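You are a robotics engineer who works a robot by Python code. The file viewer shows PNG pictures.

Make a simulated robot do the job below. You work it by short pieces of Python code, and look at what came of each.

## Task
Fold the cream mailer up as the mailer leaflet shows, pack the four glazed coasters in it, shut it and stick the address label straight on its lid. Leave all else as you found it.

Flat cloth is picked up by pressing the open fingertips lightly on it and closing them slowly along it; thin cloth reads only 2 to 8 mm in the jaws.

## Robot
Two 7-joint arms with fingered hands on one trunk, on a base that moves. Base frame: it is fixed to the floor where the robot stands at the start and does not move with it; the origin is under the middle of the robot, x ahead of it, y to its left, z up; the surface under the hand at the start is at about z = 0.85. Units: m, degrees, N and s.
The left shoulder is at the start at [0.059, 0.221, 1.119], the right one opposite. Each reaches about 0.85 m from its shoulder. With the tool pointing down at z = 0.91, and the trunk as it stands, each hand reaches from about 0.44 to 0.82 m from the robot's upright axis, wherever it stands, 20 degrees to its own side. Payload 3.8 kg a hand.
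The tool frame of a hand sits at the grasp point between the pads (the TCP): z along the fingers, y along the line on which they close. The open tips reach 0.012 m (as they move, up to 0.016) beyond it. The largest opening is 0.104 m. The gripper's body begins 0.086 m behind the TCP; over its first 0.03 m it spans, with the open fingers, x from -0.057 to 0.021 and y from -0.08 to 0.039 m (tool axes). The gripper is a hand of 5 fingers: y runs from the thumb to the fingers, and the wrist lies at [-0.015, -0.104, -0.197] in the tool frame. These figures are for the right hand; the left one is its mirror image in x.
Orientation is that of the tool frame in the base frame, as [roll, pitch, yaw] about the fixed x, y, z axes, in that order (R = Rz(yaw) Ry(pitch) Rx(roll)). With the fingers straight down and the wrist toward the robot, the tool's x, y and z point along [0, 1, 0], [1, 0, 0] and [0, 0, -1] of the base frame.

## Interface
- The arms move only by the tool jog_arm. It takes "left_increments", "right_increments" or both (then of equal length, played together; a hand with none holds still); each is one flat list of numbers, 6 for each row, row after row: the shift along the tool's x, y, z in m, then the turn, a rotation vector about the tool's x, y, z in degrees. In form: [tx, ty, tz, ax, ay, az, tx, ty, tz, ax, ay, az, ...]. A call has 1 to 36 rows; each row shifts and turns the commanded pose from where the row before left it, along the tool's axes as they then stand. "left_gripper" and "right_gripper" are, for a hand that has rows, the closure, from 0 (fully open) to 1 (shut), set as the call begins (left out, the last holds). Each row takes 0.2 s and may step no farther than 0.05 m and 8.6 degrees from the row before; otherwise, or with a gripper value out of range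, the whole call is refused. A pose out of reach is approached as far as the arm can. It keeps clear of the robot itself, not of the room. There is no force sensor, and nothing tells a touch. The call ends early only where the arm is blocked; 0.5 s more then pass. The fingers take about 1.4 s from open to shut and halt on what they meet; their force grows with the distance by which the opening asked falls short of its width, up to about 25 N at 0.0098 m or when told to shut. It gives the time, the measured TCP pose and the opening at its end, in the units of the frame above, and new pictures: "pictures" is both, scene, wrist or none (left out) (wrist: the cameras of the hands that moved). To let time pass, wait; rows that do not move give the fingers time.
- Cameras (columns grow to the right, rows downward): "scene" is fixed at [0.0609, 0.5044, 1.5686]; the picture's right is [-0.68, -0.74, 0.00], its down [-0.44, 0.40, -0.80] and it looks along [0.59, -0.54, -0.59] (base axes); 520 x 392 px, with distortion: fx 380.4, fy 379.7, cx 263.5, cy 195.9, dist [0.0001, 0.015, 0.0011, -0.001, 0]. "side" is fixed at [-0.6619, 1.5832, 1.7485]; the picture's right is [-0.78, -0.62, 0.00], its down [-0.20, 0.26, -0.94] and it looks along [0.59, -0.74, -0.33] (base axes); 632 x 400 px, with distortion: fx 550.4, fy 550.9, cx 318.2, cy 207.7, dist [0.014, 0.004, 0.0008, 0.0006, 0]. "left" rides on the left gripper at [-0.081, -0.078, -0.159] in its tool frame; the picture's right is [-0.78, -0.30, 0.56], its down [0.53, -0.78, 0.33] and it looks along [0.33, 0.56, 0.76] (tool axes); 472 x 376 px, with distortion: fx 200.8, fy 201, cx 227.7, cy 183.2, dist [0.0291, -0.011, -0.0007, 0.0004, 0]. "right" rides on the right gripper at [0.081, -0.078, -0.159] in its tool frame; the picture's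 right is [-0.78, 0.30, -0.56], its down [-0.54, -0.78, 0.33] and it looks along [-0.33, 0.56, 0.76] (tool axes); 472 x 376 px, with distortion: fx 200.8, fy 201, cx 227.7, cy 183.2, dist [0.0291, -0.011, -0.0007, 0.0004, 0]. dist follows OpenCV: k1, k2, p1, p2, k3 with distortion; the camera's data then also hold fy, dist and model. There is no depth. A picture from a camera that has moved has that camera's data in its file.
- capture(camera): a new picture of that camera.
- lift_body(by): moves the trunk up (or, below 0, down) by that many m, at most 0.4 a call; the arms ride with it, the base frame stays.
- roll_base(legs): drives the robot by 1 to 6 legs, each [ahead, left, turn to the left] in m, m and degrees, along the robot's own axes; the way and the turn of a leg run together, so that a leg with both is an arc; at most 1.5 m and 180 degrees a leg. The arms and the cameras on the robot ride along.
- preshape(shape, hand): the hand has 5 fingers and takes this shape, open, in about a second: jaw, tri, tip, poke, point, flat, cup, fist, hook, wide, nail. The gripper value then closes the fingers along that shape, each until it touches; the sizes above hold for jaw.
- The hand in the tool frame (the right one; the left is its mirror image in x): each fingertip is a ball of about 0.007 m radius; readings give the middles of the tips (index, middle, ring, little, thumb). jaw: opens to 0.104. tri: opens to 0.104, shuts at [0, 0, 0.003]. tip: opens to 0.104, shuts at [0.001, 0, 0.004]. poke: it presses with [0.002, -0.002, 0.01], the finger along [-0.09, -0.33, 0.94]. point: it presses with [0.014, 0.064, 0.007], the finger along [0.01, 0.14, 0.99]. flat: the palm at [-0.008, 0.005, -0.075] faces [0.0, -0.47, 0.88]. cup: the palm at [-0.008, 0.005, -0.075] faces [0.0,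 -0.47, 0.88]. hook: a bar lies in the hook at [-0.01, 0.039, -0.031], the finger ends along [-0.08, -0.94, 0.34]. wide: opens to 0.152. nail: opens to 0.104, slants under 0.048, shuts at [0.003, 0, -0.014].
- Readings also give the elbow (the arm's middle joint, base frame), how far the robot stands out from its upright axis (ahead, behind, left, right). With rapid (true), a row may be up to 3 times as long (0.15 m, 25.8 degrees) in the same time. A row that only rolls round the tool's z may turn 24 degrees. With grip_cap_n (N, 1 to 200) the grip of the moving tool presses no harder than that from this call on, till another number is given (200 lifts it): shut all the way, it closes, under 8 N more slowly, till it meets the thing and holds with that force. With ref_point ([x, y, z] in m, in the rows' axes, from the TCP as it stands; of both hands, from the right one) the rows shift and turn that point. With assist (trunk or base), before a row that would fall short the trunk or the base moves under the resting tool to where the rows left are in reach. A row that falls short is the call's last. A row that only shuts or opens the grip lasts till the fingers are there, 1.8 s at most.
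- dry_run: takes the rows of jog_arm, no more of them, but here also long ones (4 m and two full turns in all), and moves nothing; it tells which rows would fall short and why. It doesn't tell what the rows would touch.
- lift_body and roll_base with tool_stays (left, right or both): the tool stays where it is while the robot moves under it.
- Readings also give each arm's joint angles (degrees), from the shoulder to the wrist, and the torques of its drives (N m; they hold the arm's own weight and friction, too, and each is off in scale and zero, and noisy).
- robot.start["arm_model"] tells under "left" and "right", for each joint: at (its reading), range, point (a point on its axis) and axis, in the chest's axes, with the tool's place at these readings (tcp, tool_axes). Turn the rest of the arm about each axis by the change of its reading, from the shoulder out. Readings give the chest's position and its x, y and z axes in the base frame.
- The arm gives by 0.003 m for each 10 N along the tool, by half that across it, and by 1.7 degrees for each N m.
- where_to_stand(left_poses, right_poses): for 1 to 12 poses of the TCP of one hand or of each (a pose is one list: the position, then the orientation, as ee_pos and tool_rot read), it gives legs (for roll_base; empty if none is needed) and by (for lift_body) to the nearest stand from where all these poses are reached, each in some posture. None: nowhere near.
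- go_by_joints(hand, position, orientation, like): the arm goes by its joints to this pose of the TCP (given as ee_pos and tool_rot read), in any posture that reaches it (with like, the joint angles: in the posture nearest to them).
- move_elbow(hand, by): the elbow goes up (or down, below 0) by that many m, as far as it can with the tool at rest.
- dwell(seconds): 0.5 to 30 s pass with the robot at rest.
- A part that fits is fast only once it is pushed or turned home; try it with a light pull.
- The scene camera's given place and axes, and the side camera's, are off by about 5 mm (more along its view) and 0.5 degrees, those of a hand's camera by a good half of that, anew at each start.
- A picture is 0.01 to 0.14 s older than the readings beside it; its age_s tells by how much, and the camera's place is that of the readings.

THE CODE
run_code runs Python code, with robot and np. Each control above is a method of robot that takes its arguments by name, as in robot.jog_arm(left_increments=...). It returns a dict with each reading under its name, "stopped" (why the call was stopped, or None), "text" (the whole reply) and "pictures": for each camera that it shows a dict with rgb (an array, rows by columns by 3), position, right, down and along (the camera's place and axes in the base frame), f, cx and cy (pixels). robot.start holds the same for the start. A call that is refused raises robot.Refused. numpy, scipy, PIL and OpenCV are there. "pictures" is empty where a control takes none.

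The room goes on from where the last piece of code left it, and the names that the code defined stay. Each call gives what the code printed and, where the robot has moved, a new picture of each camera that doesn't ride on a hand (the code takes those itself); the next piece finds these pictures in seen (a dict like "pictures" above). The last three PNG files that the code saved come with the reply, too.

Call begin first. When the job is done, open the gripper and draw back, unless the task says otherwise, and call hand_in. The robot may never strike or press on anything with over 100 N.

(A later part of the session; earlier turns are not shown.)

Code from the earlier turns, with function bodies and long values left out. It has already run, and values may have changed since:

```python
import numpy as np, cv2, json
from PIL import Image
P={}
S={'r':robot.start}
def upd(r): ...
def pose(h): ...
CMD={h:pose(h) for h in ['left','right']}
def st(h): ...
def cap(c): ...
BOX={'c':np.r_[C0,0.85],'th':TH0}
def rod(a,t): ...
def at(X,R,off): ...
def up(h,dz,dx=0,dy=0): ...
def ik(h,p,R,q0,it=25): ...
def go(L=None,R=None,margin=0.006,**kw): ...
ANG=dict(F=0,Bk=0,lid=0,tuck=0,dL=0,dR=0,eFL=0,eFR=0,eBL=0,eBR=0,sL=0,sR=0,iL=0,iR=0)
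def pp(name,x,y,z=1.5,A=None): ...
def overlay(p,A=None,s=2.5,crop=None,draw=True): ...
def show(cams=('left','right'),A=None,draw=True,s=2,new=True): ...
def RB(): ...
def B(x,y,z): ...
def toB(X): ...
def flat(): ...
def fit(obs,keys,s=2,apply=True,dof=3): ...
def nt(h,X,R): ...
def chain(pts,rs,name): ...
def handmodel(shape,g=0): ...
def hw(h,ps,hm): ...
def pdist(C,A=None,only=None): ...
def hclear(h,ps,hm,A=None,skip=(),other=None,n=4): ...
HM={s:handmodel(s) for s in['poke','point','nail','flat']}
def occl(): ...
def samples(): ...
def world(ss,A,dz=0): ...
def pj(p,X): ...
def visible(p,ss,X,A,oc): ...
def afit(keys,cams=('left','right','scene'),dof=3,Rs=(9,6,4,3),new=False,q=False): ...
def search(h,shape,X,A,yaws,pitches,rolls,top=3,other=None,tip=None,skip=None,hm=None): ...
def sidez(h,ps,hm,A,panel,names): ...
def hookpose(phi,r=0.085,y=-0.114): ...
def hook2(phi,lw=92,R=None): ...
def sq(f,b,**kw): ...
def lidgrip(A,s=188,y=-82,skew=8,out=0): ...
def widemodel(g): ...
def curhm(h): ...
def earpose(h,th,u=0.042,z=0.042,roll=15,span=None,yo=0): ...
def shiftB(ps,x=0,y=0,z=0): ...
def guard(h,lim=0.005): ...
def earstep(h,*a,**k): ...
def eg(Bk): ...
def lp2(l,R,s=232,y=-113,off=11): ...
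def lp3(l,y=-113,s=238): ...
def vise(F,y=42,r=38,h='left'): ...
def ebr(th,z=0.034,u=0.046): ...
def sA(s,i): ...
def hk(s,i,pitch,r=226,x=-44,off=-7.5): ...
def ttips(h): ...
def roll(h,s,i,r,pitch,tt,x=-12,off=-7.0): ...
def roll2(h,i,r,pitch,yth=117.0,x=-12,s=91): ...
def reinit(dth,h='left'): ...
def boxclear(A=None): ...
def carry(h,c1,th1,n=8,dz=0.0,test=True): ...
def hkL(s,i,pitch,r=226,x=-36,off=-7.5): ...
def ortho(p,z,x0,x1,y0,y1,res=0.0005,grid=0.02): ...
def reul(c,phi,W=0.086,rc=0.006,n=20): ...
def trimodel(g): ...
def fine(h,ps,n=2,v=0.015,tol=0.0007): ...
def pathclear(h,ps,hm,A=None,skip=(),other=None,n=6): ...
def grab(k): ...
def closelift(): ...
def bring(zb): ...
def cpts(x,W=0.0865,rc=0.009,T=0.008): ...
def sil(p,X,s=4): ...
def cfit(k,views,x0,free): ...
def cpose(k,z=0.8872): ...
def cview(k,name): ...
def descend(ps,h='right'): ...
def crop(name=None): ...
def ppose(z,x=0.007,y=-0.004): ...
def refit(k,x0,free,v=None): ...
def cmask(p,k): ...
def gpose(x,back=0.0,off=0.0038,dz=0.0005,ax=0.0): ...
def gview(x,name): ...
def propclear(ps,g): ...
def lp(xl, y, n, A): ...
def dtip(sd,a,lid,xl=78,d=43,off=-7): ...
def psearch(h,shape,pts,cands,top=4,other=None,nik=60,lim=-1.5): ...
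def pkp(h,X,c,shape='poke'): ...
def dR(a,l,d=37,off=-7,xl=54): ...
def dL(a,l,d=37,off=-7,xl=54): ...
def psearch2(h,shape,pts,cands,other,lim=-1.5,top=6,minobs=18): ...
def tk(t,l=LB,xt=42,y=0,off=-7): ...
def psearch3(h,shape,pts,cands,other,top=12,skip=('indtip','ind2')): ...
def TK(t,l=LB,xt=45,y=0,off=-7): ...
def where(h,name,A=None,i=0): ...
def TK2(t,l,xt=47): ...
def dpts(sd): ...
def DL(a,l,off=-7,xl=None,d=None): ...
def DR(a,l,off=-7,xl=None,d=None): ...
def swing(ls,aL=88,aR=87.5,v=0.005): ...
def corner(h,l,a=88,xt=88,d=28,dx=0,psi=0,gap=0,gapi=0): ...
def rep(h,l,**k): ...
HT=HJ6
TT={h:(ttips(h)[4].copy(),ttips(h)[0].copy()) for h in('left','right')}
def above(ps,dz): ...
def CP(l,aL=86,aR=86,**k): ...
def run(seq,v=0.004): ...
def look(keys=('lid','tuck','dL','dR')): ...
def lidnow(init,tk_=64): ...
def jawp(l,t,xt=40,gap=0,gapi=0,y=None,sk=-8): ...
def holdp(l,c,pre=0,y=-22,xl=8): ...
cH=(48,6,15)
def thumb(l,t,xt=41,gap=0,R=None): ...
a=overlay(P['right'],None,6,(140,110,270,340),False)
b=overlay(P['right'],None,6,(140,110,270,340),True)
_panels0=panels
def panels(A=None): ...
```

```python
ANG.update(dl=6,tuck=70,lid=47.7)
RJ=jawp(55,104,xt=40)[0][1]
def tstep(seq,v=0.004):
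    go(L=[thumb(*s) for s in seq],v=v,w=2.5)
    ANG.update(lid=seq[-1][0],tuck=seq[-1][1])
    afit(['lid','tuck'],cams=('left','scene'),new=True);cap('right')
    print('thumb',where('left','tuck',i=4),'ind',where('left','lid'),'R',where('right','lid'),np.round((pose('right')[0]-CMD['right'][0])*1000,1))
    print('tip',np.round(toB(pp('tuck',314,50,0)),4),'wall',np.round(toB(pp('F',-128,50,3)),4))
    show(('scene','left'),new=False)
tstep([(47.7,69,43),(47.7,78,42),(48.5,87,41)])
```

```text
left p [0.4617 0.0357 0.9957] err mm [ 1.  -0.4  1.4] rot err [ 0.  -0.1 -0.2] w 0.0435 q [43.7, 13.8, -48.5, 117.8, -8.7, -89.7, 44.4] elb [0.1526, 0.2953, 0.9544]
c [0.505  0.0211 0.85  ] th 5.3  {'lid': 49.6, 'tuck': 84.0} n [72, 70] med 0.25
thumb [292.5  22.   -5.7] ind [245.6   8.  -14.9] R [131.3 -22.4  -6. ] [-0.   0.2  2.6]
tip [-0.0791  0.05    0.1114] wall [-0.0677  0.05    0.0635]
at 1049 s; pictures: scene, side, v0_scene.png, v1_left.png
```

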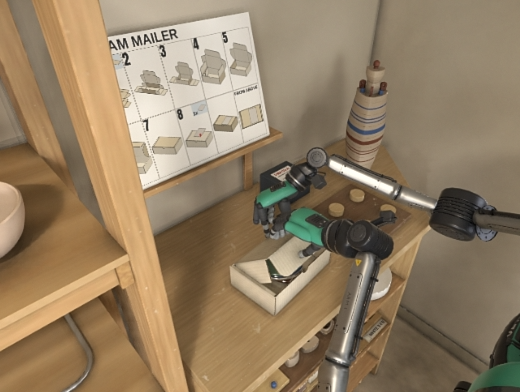

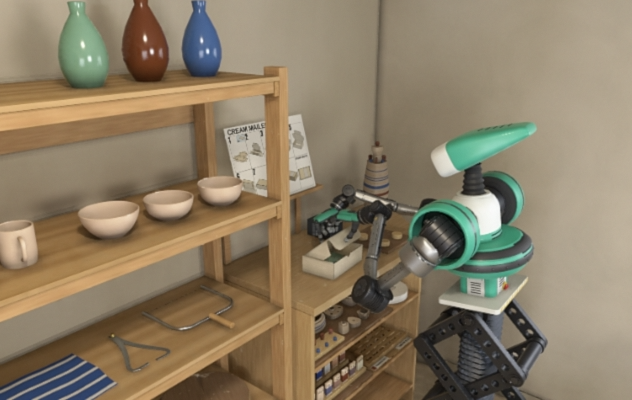

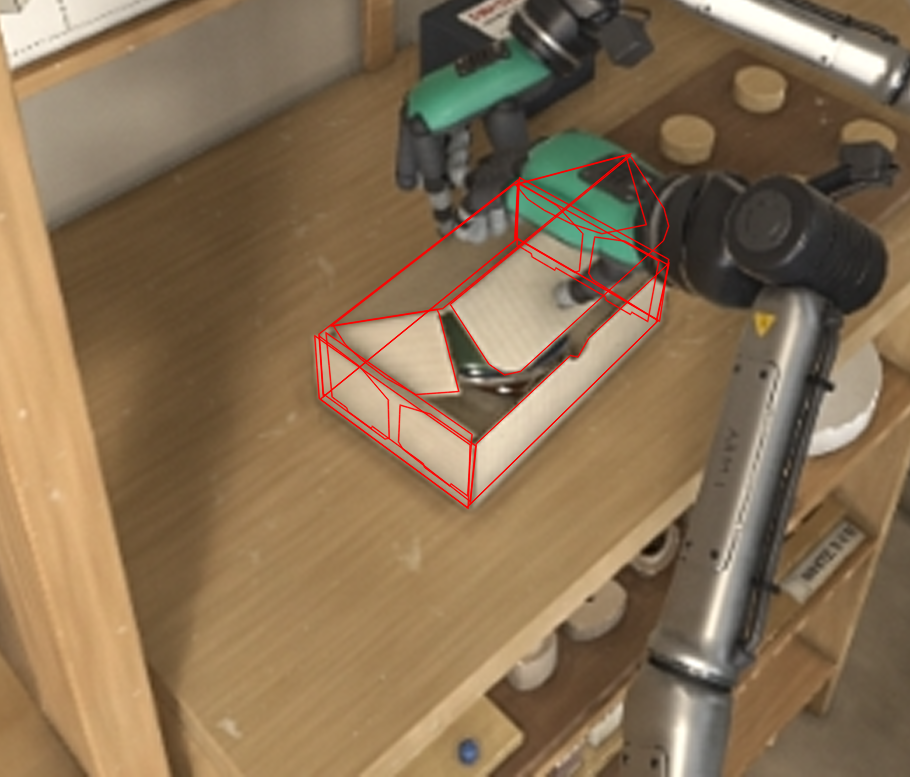

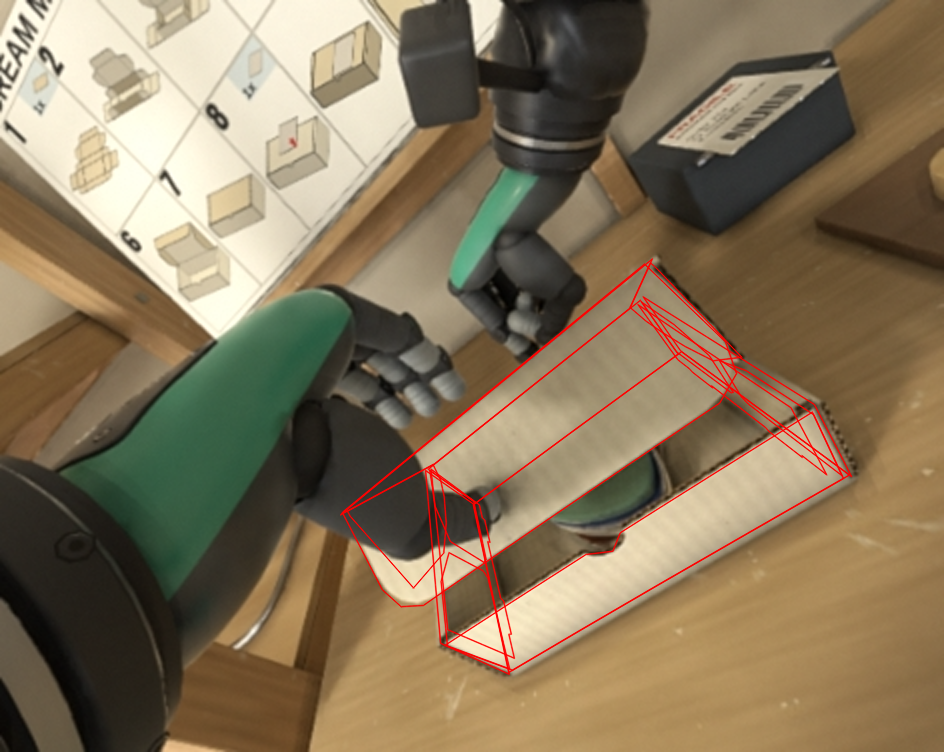

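```python
def jstep(seq,v=0.005,R=None):
    go(L=[jawp(*s)[0] for s in seq],R=R,v=v,w=2.5)
    ANG.update(lid=seq[-1][0],tuck=seq[-1][1])
    afit(['lid','tuck'],cams=('left','scene'),new=True);cap('right')
    print('thumb',where('left','tuck',i=4),'ind',where('left','lid'),'R',where('right','lid'),np.round((pose('right')[0]-CMD['right'][0])*1000,1))
    print('tip',np.round(toB(pp('tuck',314,50,0)),4),'wall',np.round(toB(pp('F',-128,50,3)),4))
    show(('scene','left'),new=False)
go(L=[thumb(51,96,40)],v=0.005,q=True)
jstep([(55,105,39),(59.5,107,39)],R=[up('right',-0.0005),up('right',-0.001)])
```

```text
left p [0.4606 0.034  0.9634] err mm [-1.1 -1.7  1.4] rot err [0.  0.5 0.1] w 0.0444 q [39.7, 15.8, -51.0, 117.1, -13.4, -84.6, 47.5] elb [0.1359, 0.301, 0.9418]
right p [0.5731 0.0029 0.9253] err mm [-0.4  0.4  3.3] rot err [ 0.  -0.3 -0.1] w 0.0 q [65.7, 14.2, -37.4, 56.6, 71.7, -71.1, -25.4] elb [0.2441, -0.248, 1.0494]
c [0.5046 0.0207 0.85  ] th 5.2  {'lid': 60.6, 'tuck': 99.5} n [67, 55] med 0.26
thumb [291.1  20.5  -3.2] ind [225.9   6.7  -9.6] R [129.6 -21.7  -6.9] [-0.4  0.4  3.3]
tip [-0.0719  0.05    0.0753] wall [-0.0677  0.05    0.0635]
at 1052 s; pictures: scene, side, v0_scene.png, v1_left.png
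```

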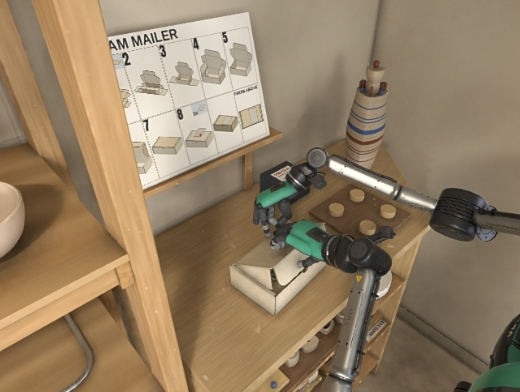

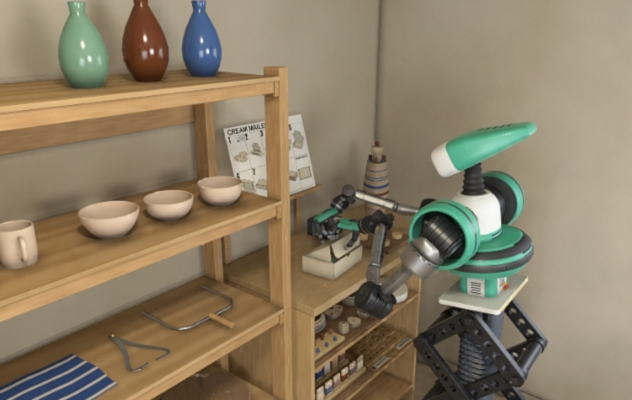

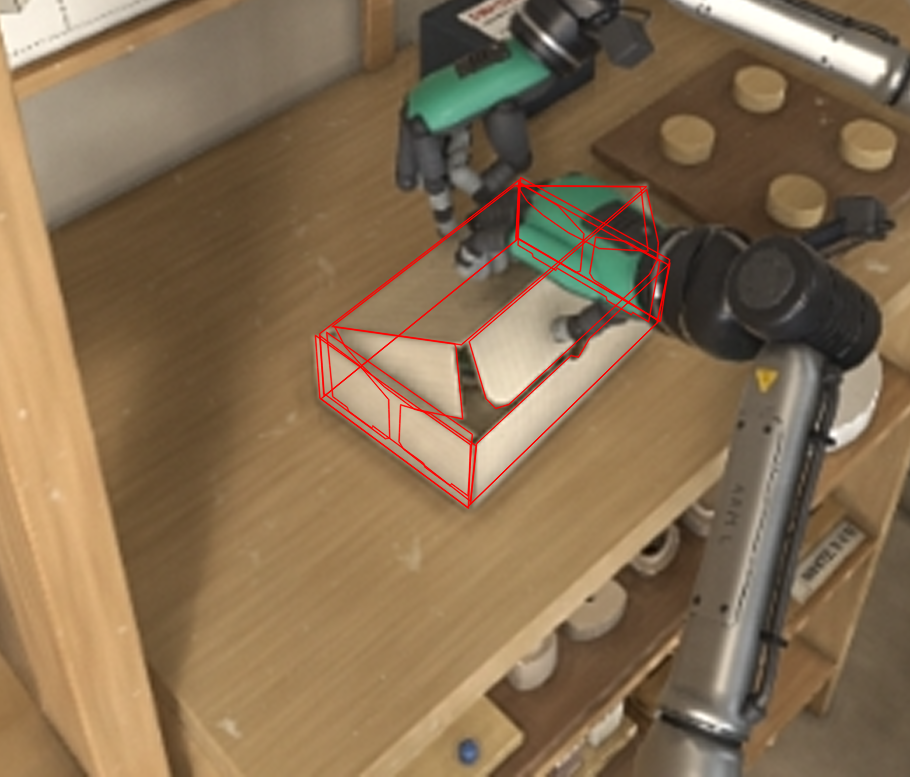

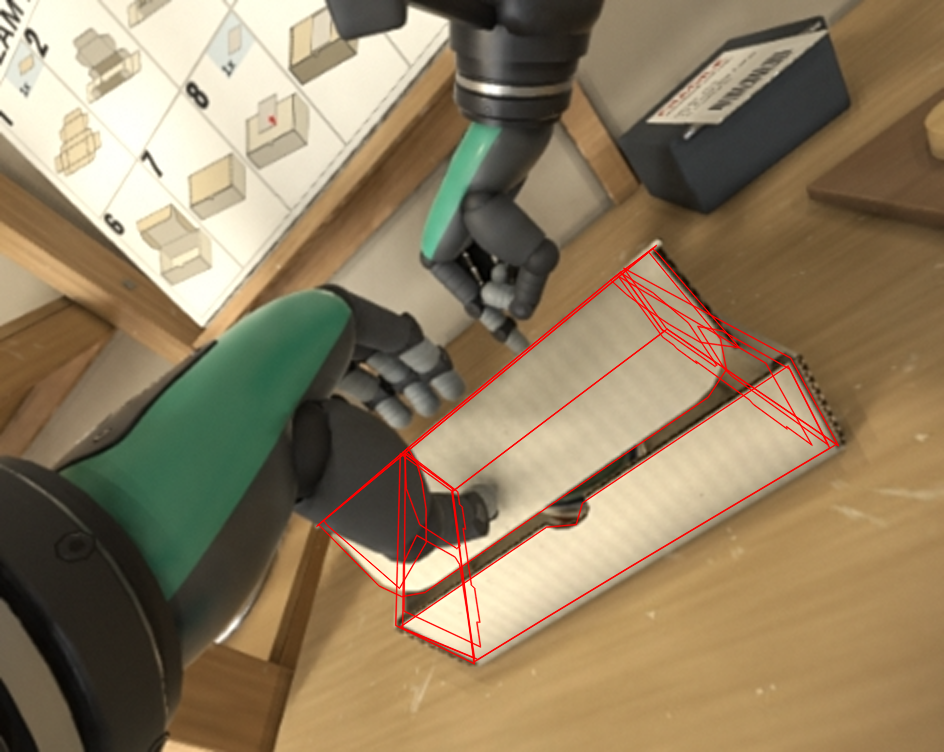

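```python
st('left');st('right')
go(L=[jawp(60,112,39)[0],jawp(60.5,116,39)[0]],v=0.004,w=2.5)
ANG.update(lid=61,tuck=107)
afit(['lid','tuck'],cams=('left','scene'),new=True)
print('thumb',where('left','tuck',i=4),'ind',where('left','lid'),'R',where('right','lid'))
print('tip',np.round(toB(pp('tuck',314,50,0)),4),'wall',np.round(toB(pp('F',-128,50,3)),4))
show(('scene','left'),new=False)
```

```text
left p [0.4606 0.034  0.9634] err mm [-1.1 -1.7  1.4] rot err [0.  0.5 0.1] w 0.0444 q [39.7, 15.8, -51.0, 117.1, -13.4, -84.6, 47.5] elb [0.1359, 0.301, 0.9418]
right p [0.5731 0.0029 0.9253] err mm [-0.4  0.4  3.3] rot err [ 0.  -0.3 -0.1] w 0.0 q [65.7, 14.2, -37.4, 56.6, 71.7, -71.1, -25.4] elb [0.2441, -0.248, 1.0494]
left p [0.466  0.0359 0.9585] err mm [-0.9 -0.   1.4] rot err [-0.3  0.3  0.1] w 0.0449 q [39.7, 15.8, -50.5, 115.8, -12.7, -83.4, 47.5] elb [0.1359, 0.301, 0.9418]
c [0.5046 0.0215 0.85  ] th 5.2  {'lid': 63.0, 'tuck': 107.8} n [72, 54] med 0.24
thumb [289.6  21.3  -3.5] ind [217.9   7.3 -11.8] R [129.2 -22.5  -7.1]
tip [-0.0641  0.05    0.0673] wall [-0.0677  0.05    0.0635]
at 1053 s; pictures: scene, side, v0_scene.png, v1_left.png
```

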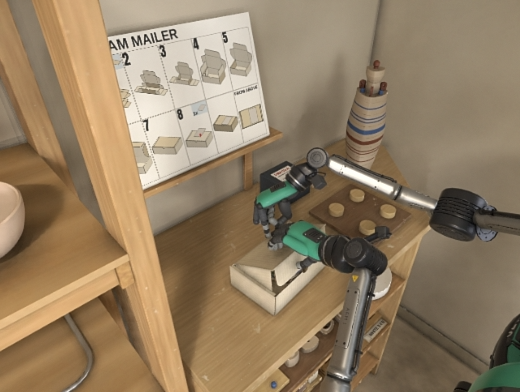

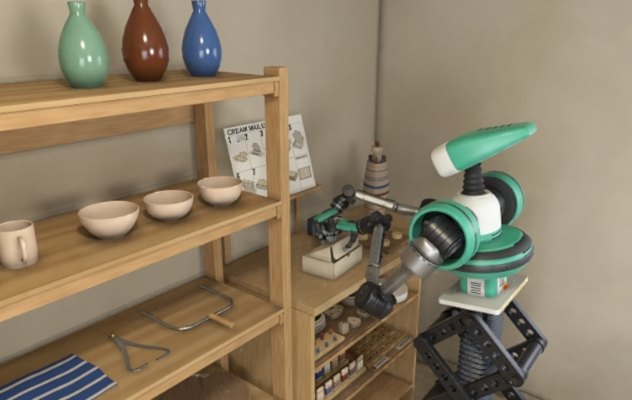

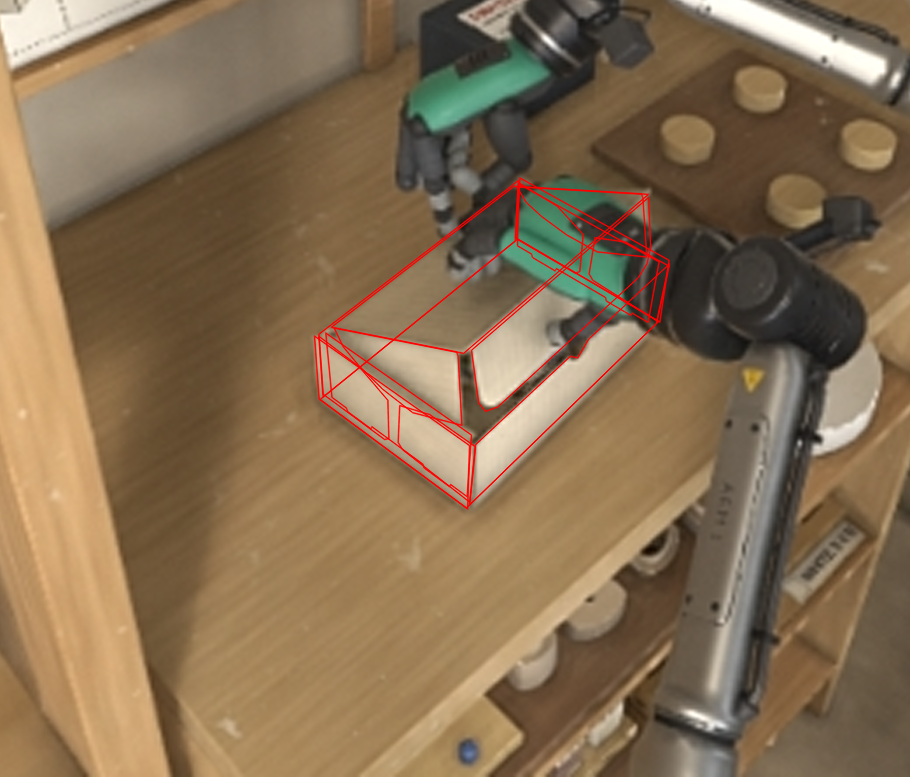

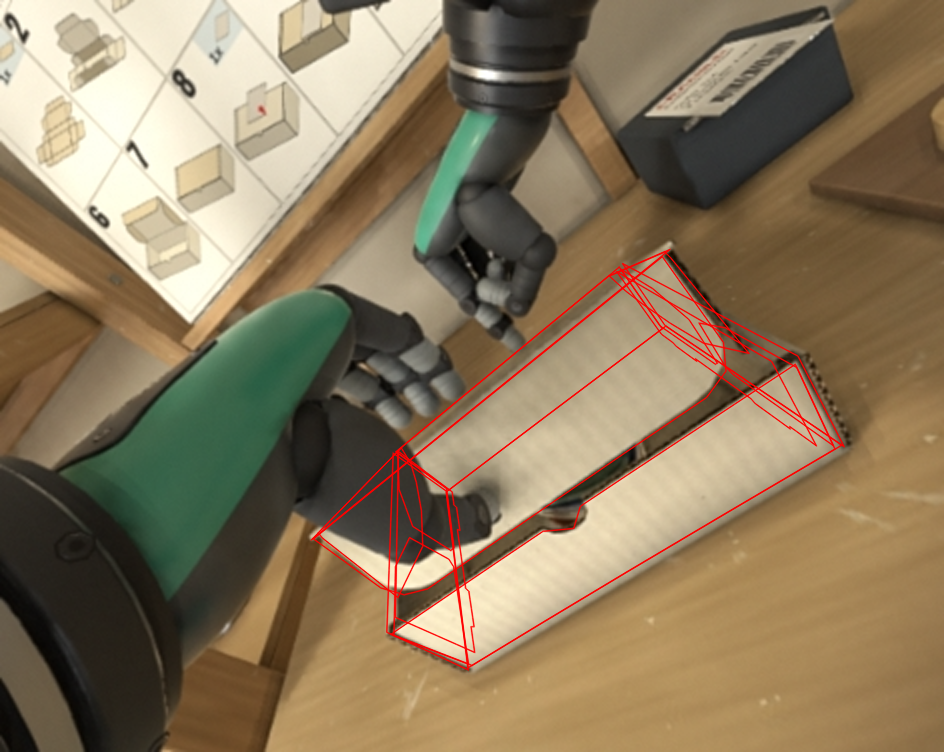

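```python
print(hclear('left',jawp(67,115,38)[0],HT,{'lid':69,'tuck':107},('thtip','indtip','midtip','ringtip'),None,4))
go(L=[jawp(63.5,116,39)[0],jawp(67,115,38)[0]],v=0.004,w=2.5)
ANG.update(lid=68.5,tuck=106)
afit(['lid','tuck'],cams=('left','scene'),new=True)
print('thumb',where('left','tuck',i=4),'ind',where('left','lid'),'R',where('right','lid'))
print('tip',np.round(toB(pp('tuck',314,50,0)),4),'wall',np.round(toB(pp('F',-128,50,3)),4))
show(('scene','left'),new=False,draw=False)
```

```text
[(-1.4, 'tuck', 'th2'), (7.7, 'lid', 'ind2'), (13.5, 'F', 'th2'), (38.5, 'dL', 'littip')]
left p [0.462  0.0346 0.9462] err mm [-0.3 -1.7  0.4] rot err [-0.1 -0.   0.1] w 0.0437 q [36.6, 18.1, -53.6, 117.1, -20.3, -78.8, 51.4] elb [0.1222, 0.3145, 0.9367]
c [0.5053 0.0223 0.85  ] th 5.2  {'lid': 73.7, 'tuck': 110.4} n [47, 42] med 0.27
thumb [278.6  19.9  -3. ] ind [216.8   5.6 -17.7] R [128.4 -23.2  -7.4]
tip [-0.06    0.05    0.0432] wall [-0.0677  0.05    0.0635]
at 1054 s; pictures: scene, side, v0_scene.png, v1_left.png
```

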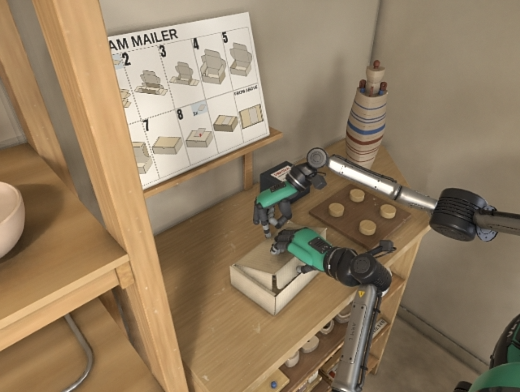

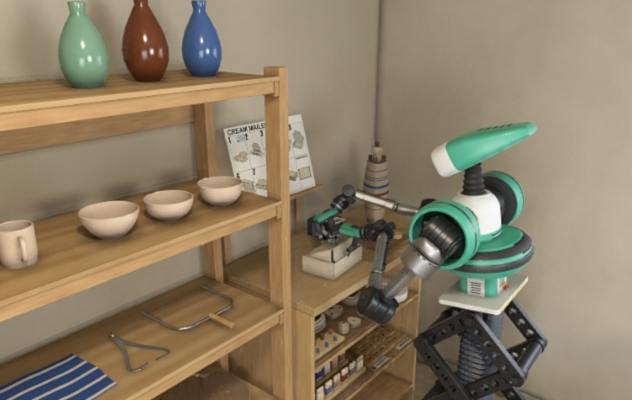

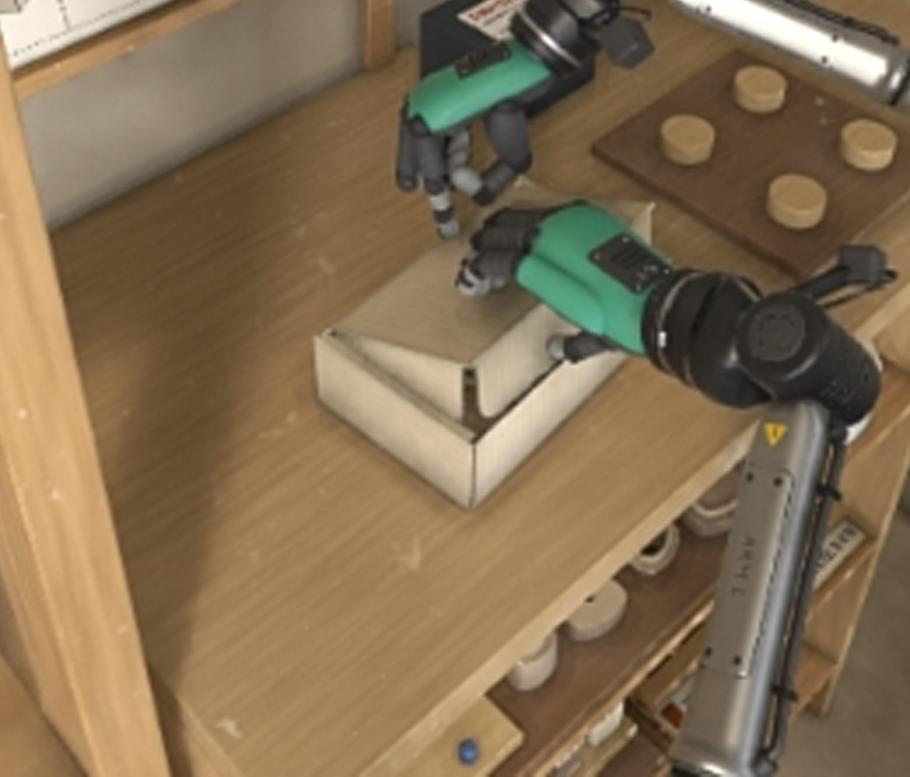

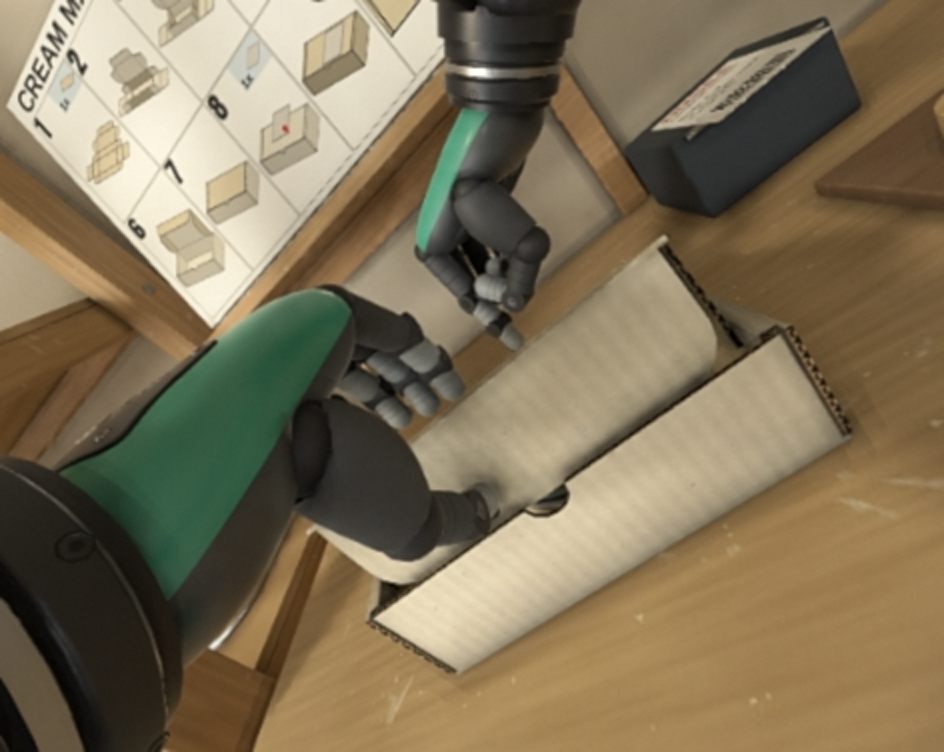

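```python
BOX['c']=np.array([0.505,0.0213,0.85]);BOX['th']=5.3;ANG.update(lid=69,tuck=106)
p,R=CMD['left'];I=p+R@TT['left'][1];ey=RB()[:,1]
print(toB(I),toB(p+R@TT['left'][0]))
R2=rod(ey,np.radians(18))@R
I2=lp(93,toB(I)[1]*1000,8.5,{'lid':70})
ps=at(I2,R2,TT['left'][1]);print(toB(I2),toB(ps[0]+R2@TT['left'][0]),np.round(ik('left',*ps,S['r']['left_joint angles'],60)[0]))
print(hclear('left',ps,HT,{'lid':70,'tuck':103},('indtip','midtip','ringtip'),('right',CMD['right'],HM['poke']),4))
go(L=ps,v=0.004,w=3)
ANG.update(lid=70,tuck=102)
afit(['lid'],cams=('left','scene'),new=True)
show(('scene','left'),new=False)
```

```text
[-0.0159  0.0083  0.1073] [-0.0649  0.0224  0.0776]
[-0.0213  0.0083  0.1043] [-0.0771  0.0224  0.0912] [ 42.  12. -46. 113.  -1. -92.  43.]
[(4.9, 'tuck', 'thtip'), (5.7, 'lid', 'ind2'), (22.0, 'F', 'thtip'), (37.9, 'dL', 'littip')]
left p [0.4566 0.0351 0.9525] err mm [ 2.  -0.5  1.3] rot err [-0.  -0.3  0.2] w 0.0444 q [42.2, 12.1, -46.0, 113.1, -1.3, -92.1, 43.0] elb [0.1528, 0.2859, 0.9536]
c [0.5041 0.0213 0.85  ] th 5.3  {'lid': 65.8} n [59, 45] med 0.26
at 1056 s; pictures: scene, side, v0_scene.png, v1_left.png
```

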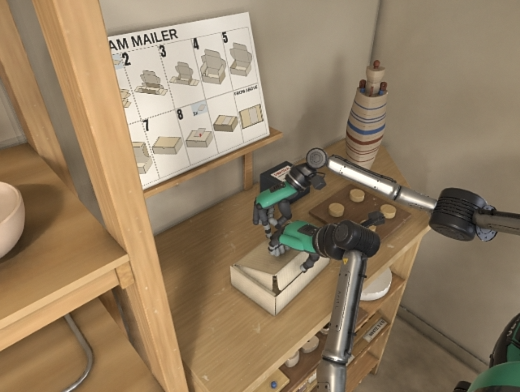

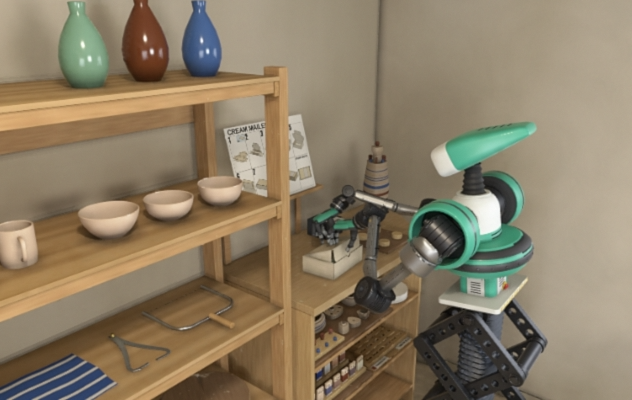

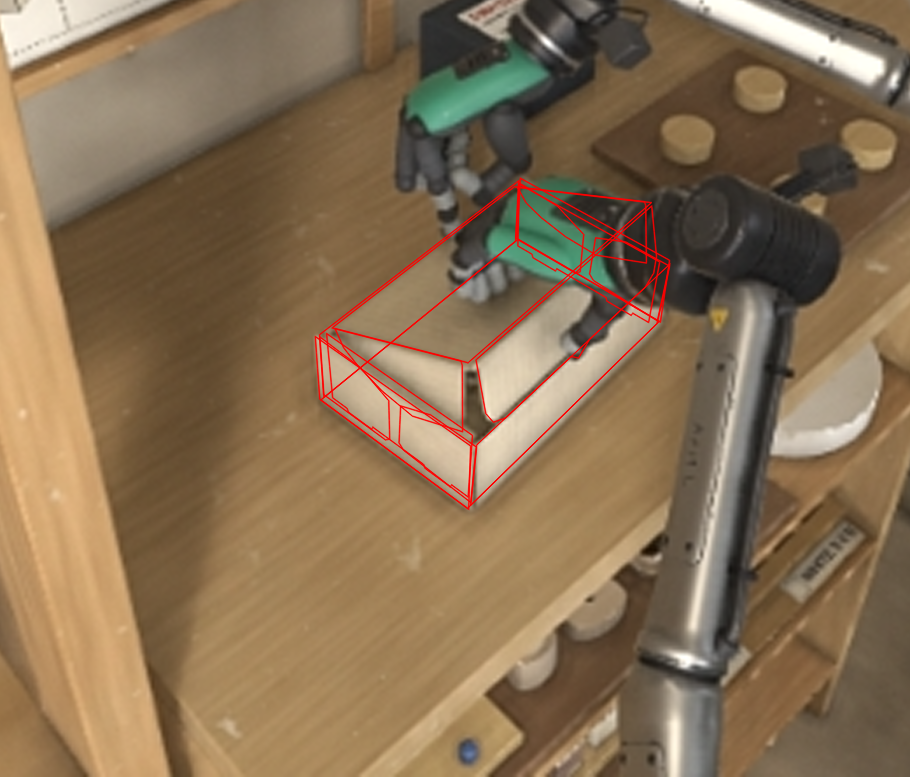

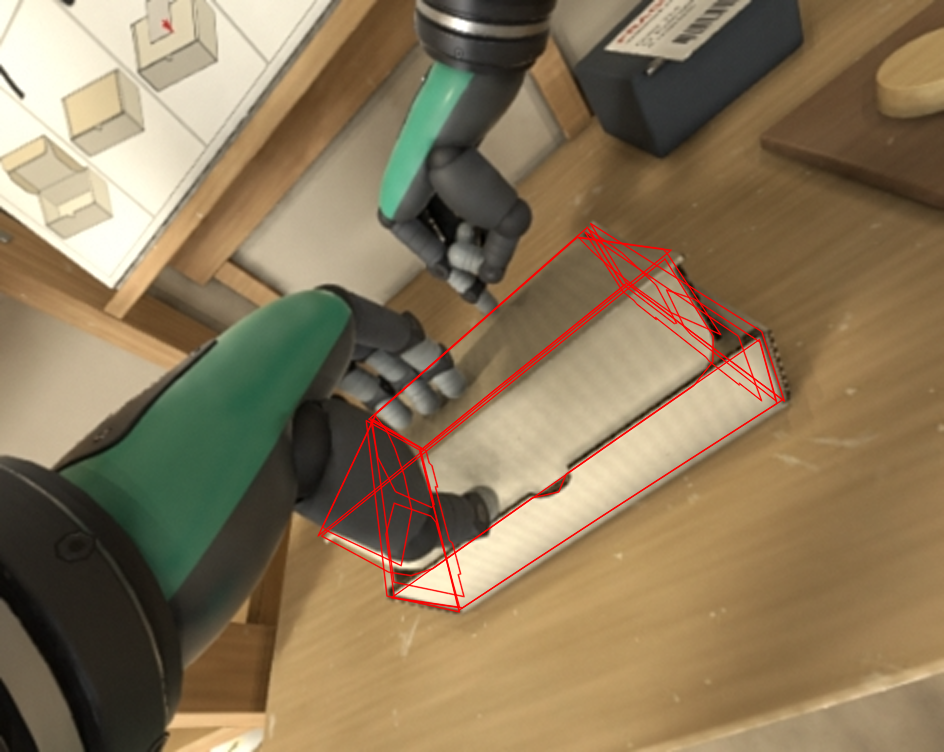

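```python
BOX['c']=np.array([0.505,0.0213,0.85]);BOX['th']=5.3
def lidp(l,xl,R=None): 
    R=R2 if R is None else R
    return at(lp(xl,8.3,8.5,{'lid':l}),R,TT['left'][1])
for l,xl in((73,96),(76,99),(79,102)):
    go(L=lidp(l,xl),v=0.004,q=True)
    print(l,np.round((pose('left')[0]-CMD['left'][0])*1000,1),ttips('left')[0],toB(pose('left')[0]+pose('left')[1]@ttips('left')[0]));guard('left',0.006)
ANG.update(lid=76,tuck=99)
afit(['lid'],cams=('left','scene'),new=True)
show(('scene','left'),new=False,draw=False)
```

```text
73 [1.  0.6 2.2] [-0.0063  0.0283  0.0047] [-0.0252  0.0095  0.1018]
76 [ 1.4 -1.7  2.8] [-0.0065  0.0274  0.0028] [-0.0311  0.007   0.0999]
79 [ 0.7 -0.8  2.6] [-0.0064  0.0291  0.0038] [-0.0343  0.0078  0.0946]
c [0.5039 0.0216 0.85  ] th 5.4  {'lid': 64.3} n [35, 38] med 0.28
at 1058 s; pictures: scene, side, v0_scene.png, v1_left.png
```

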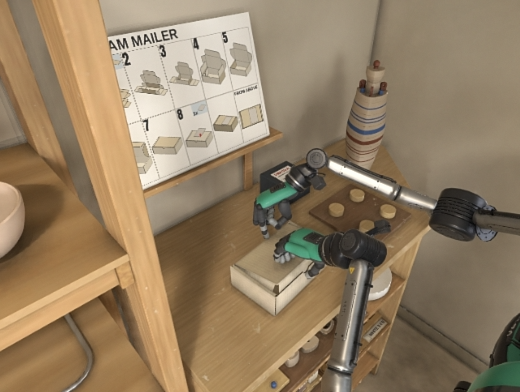

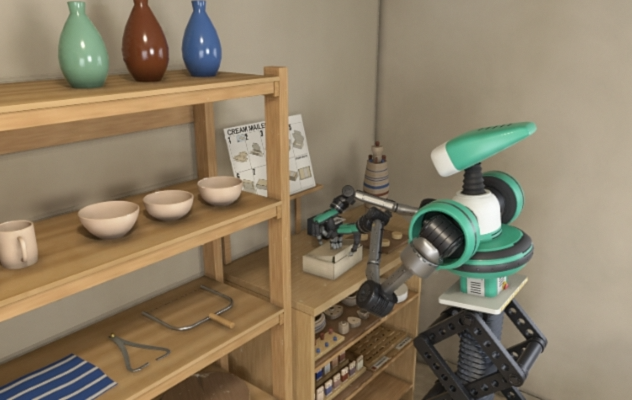

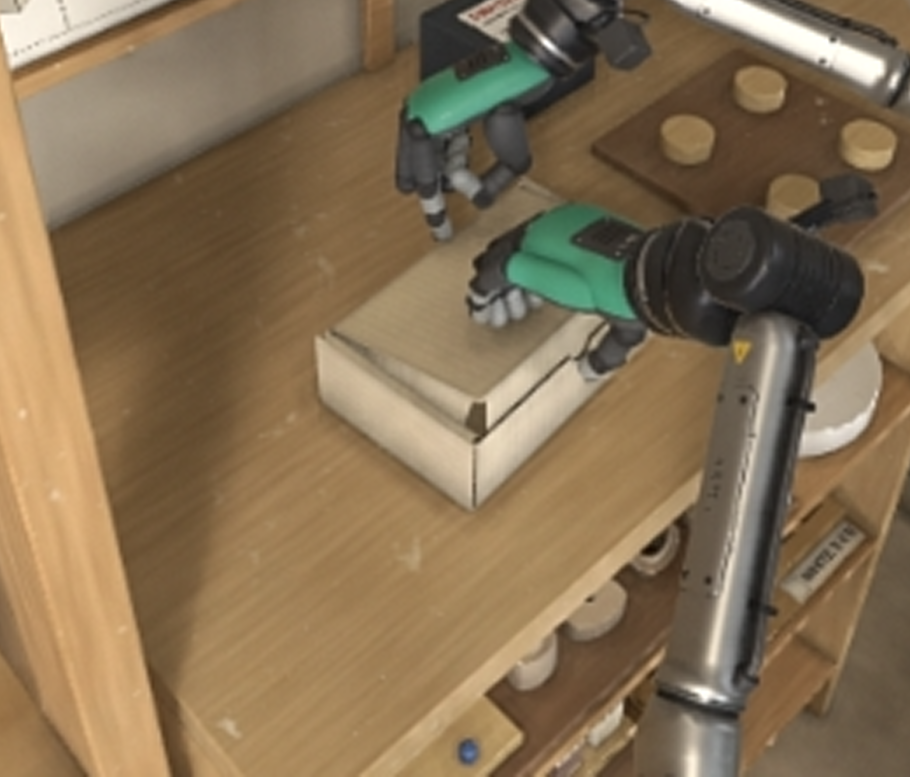

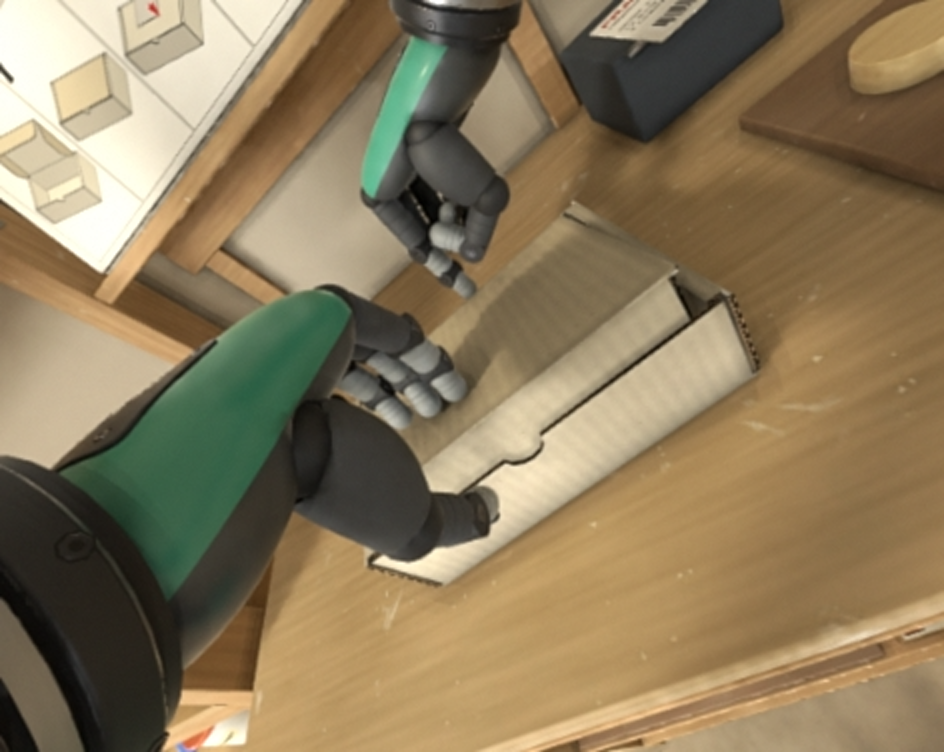

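```python
st('right')
go(R=up('right',0.02),v=0.005,q=True)
BOX['c']=np.array([0.5045,0.0213,0.85]);BOX['th']=5.3
for l,xl in((82,103),(85,104),(88,105),(90,105)):
    go(L=lidp(l,xl),v=0.004,q=True)
    print(l,np.round((pose('left')[0]-CMD['left'][0])*1000,1),ttips('left')[0],toB(pose('left')[0]+pose('left')[1]@ttips('left')[0]),S['r']['left_joint torques']);guard('left',0.006)
show(('scene','left','right'),new=True,draw=False)
```

```text
right p [0.5747 0.0039 0.9227] err mm [1.2 1.4 0.7] rot err [-0.1 -0.1  0. ] w 0.0 q [65.5, 14.1, -37.5, 56.3, 71.6, -70.9, -25.6] elb [0.2427, -0.2463, 1.0464]
82 [ 0.5 -1.6  1.2] [-0.0055  0.0308  0.0034] [-0.0352  0.0079  0.0888] [10.08, -2.44, 2.39, 4.81, -0.03, 0.51, -0.03]
85 [ 0.1 -1.4  2.7] [-0.0061  0.0289  0.0046] [-0.0393  0.0077  0.0834] [9.67, -1.9, 2.08, 4.12, -0.11, 0.28, -0.03]
88 [ 1.4 -1.9  0.8] [-0.0064  0.0273  0.004 ] [-0.0416  0.0071  0.0761] [9.81, -2.58, 2.45, 4.36, -0.19, 0.31, -0.04]
90 [ 0.6 -0.8  1.6] [-0.006   0.0284  0.0042] [-0.0415  0.0084  0.0732] [9.7, -1.88, 2.61, 3.86, -0.47, 0.23, -0.1]
at 1063 s; pictures: scene, side, v0_scene.png, v1_left.png, v2_right.png
```

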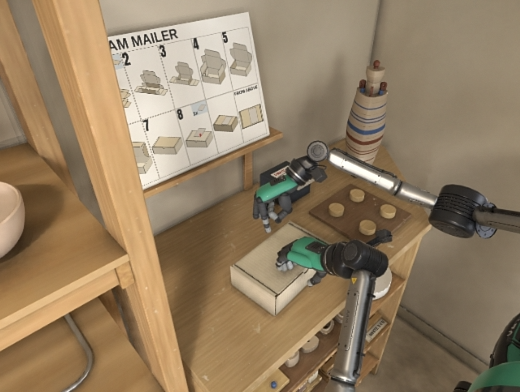

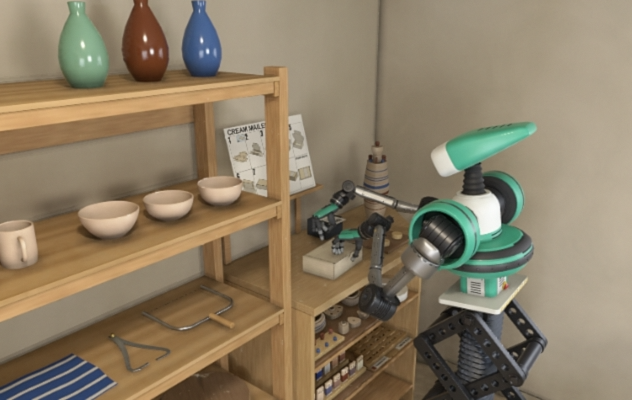

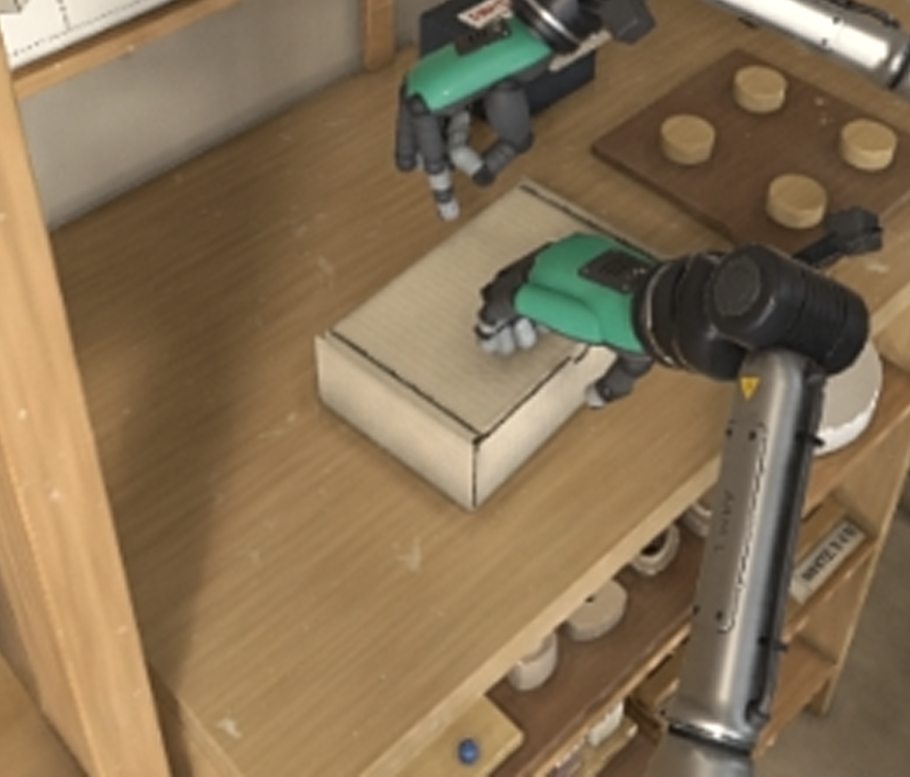

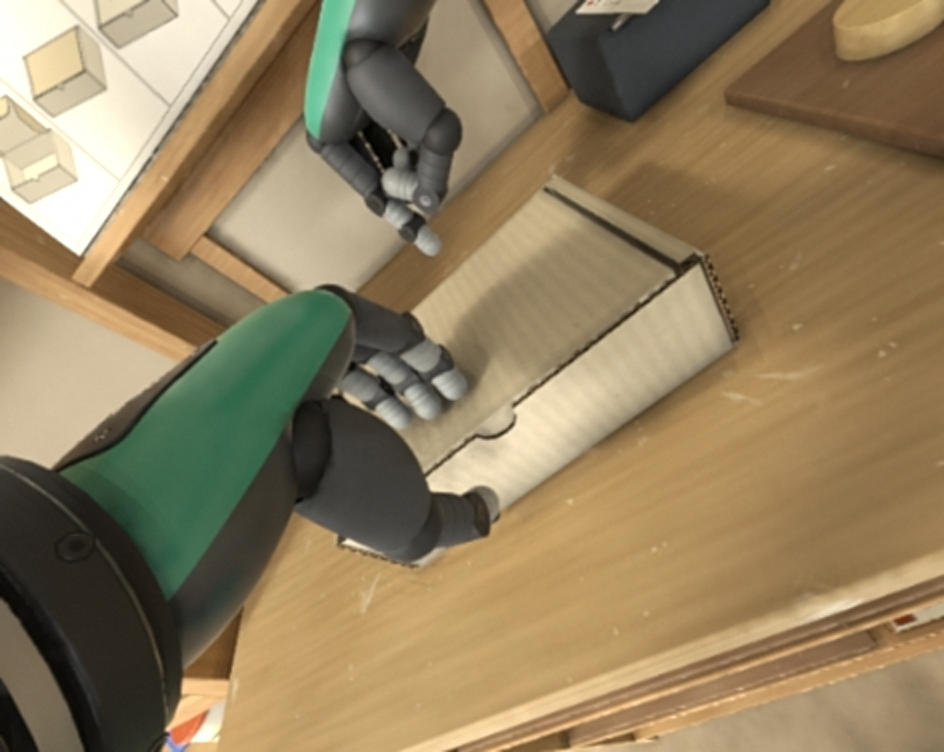

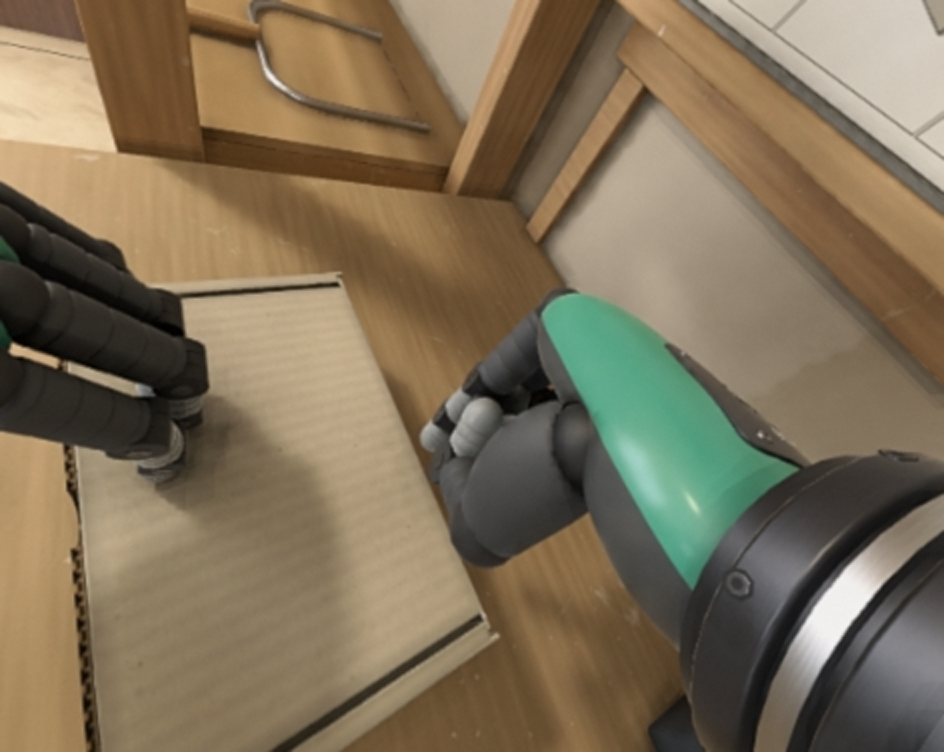

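```python
for k in range(3):
    go(L=up('left',-0.0015),v=0.003,q=True)
    e=(pose('left')[0]-CMD['left'][0])*1000
    print(np.round(e,1),ttips('left')[0],toB(pose('left')[0]+pose('left')[1]@ttips('left')[0]),S['r']['left_joint torques'])
    if e[2]>3.6: break
upd(robot.dwell(seconds=30))
show(('scene','left','right'),new=True,draw=False)
```

```text
[ 0.7 -0.5  1.2] [-0.006   0.0284  0.0042] [-0.0414  0.0086  0.0713] [10.37, -1.41, 3.15, 4.01, -0.46, 0.35, -0.12]
[ 1.3 -0.4  1.6] [-0.006   0.0284  0.0042] [-0.0407  0.0087  0.0702] [10.46, -1.62, 2.72, 4.12, -0.53, 0.37, -0.07]
[ 0.4 -2.1  2.2] [-0.006   0.0284  0.0042] [-0.0418  0.007   0.0694] [9.18, -0.93, 2.46, 3.44, -0.47, 0.03, -0.1]
at 1094 s; pictures: scene, side, v0_scene.png, v1_left.png, v2_right.png
```

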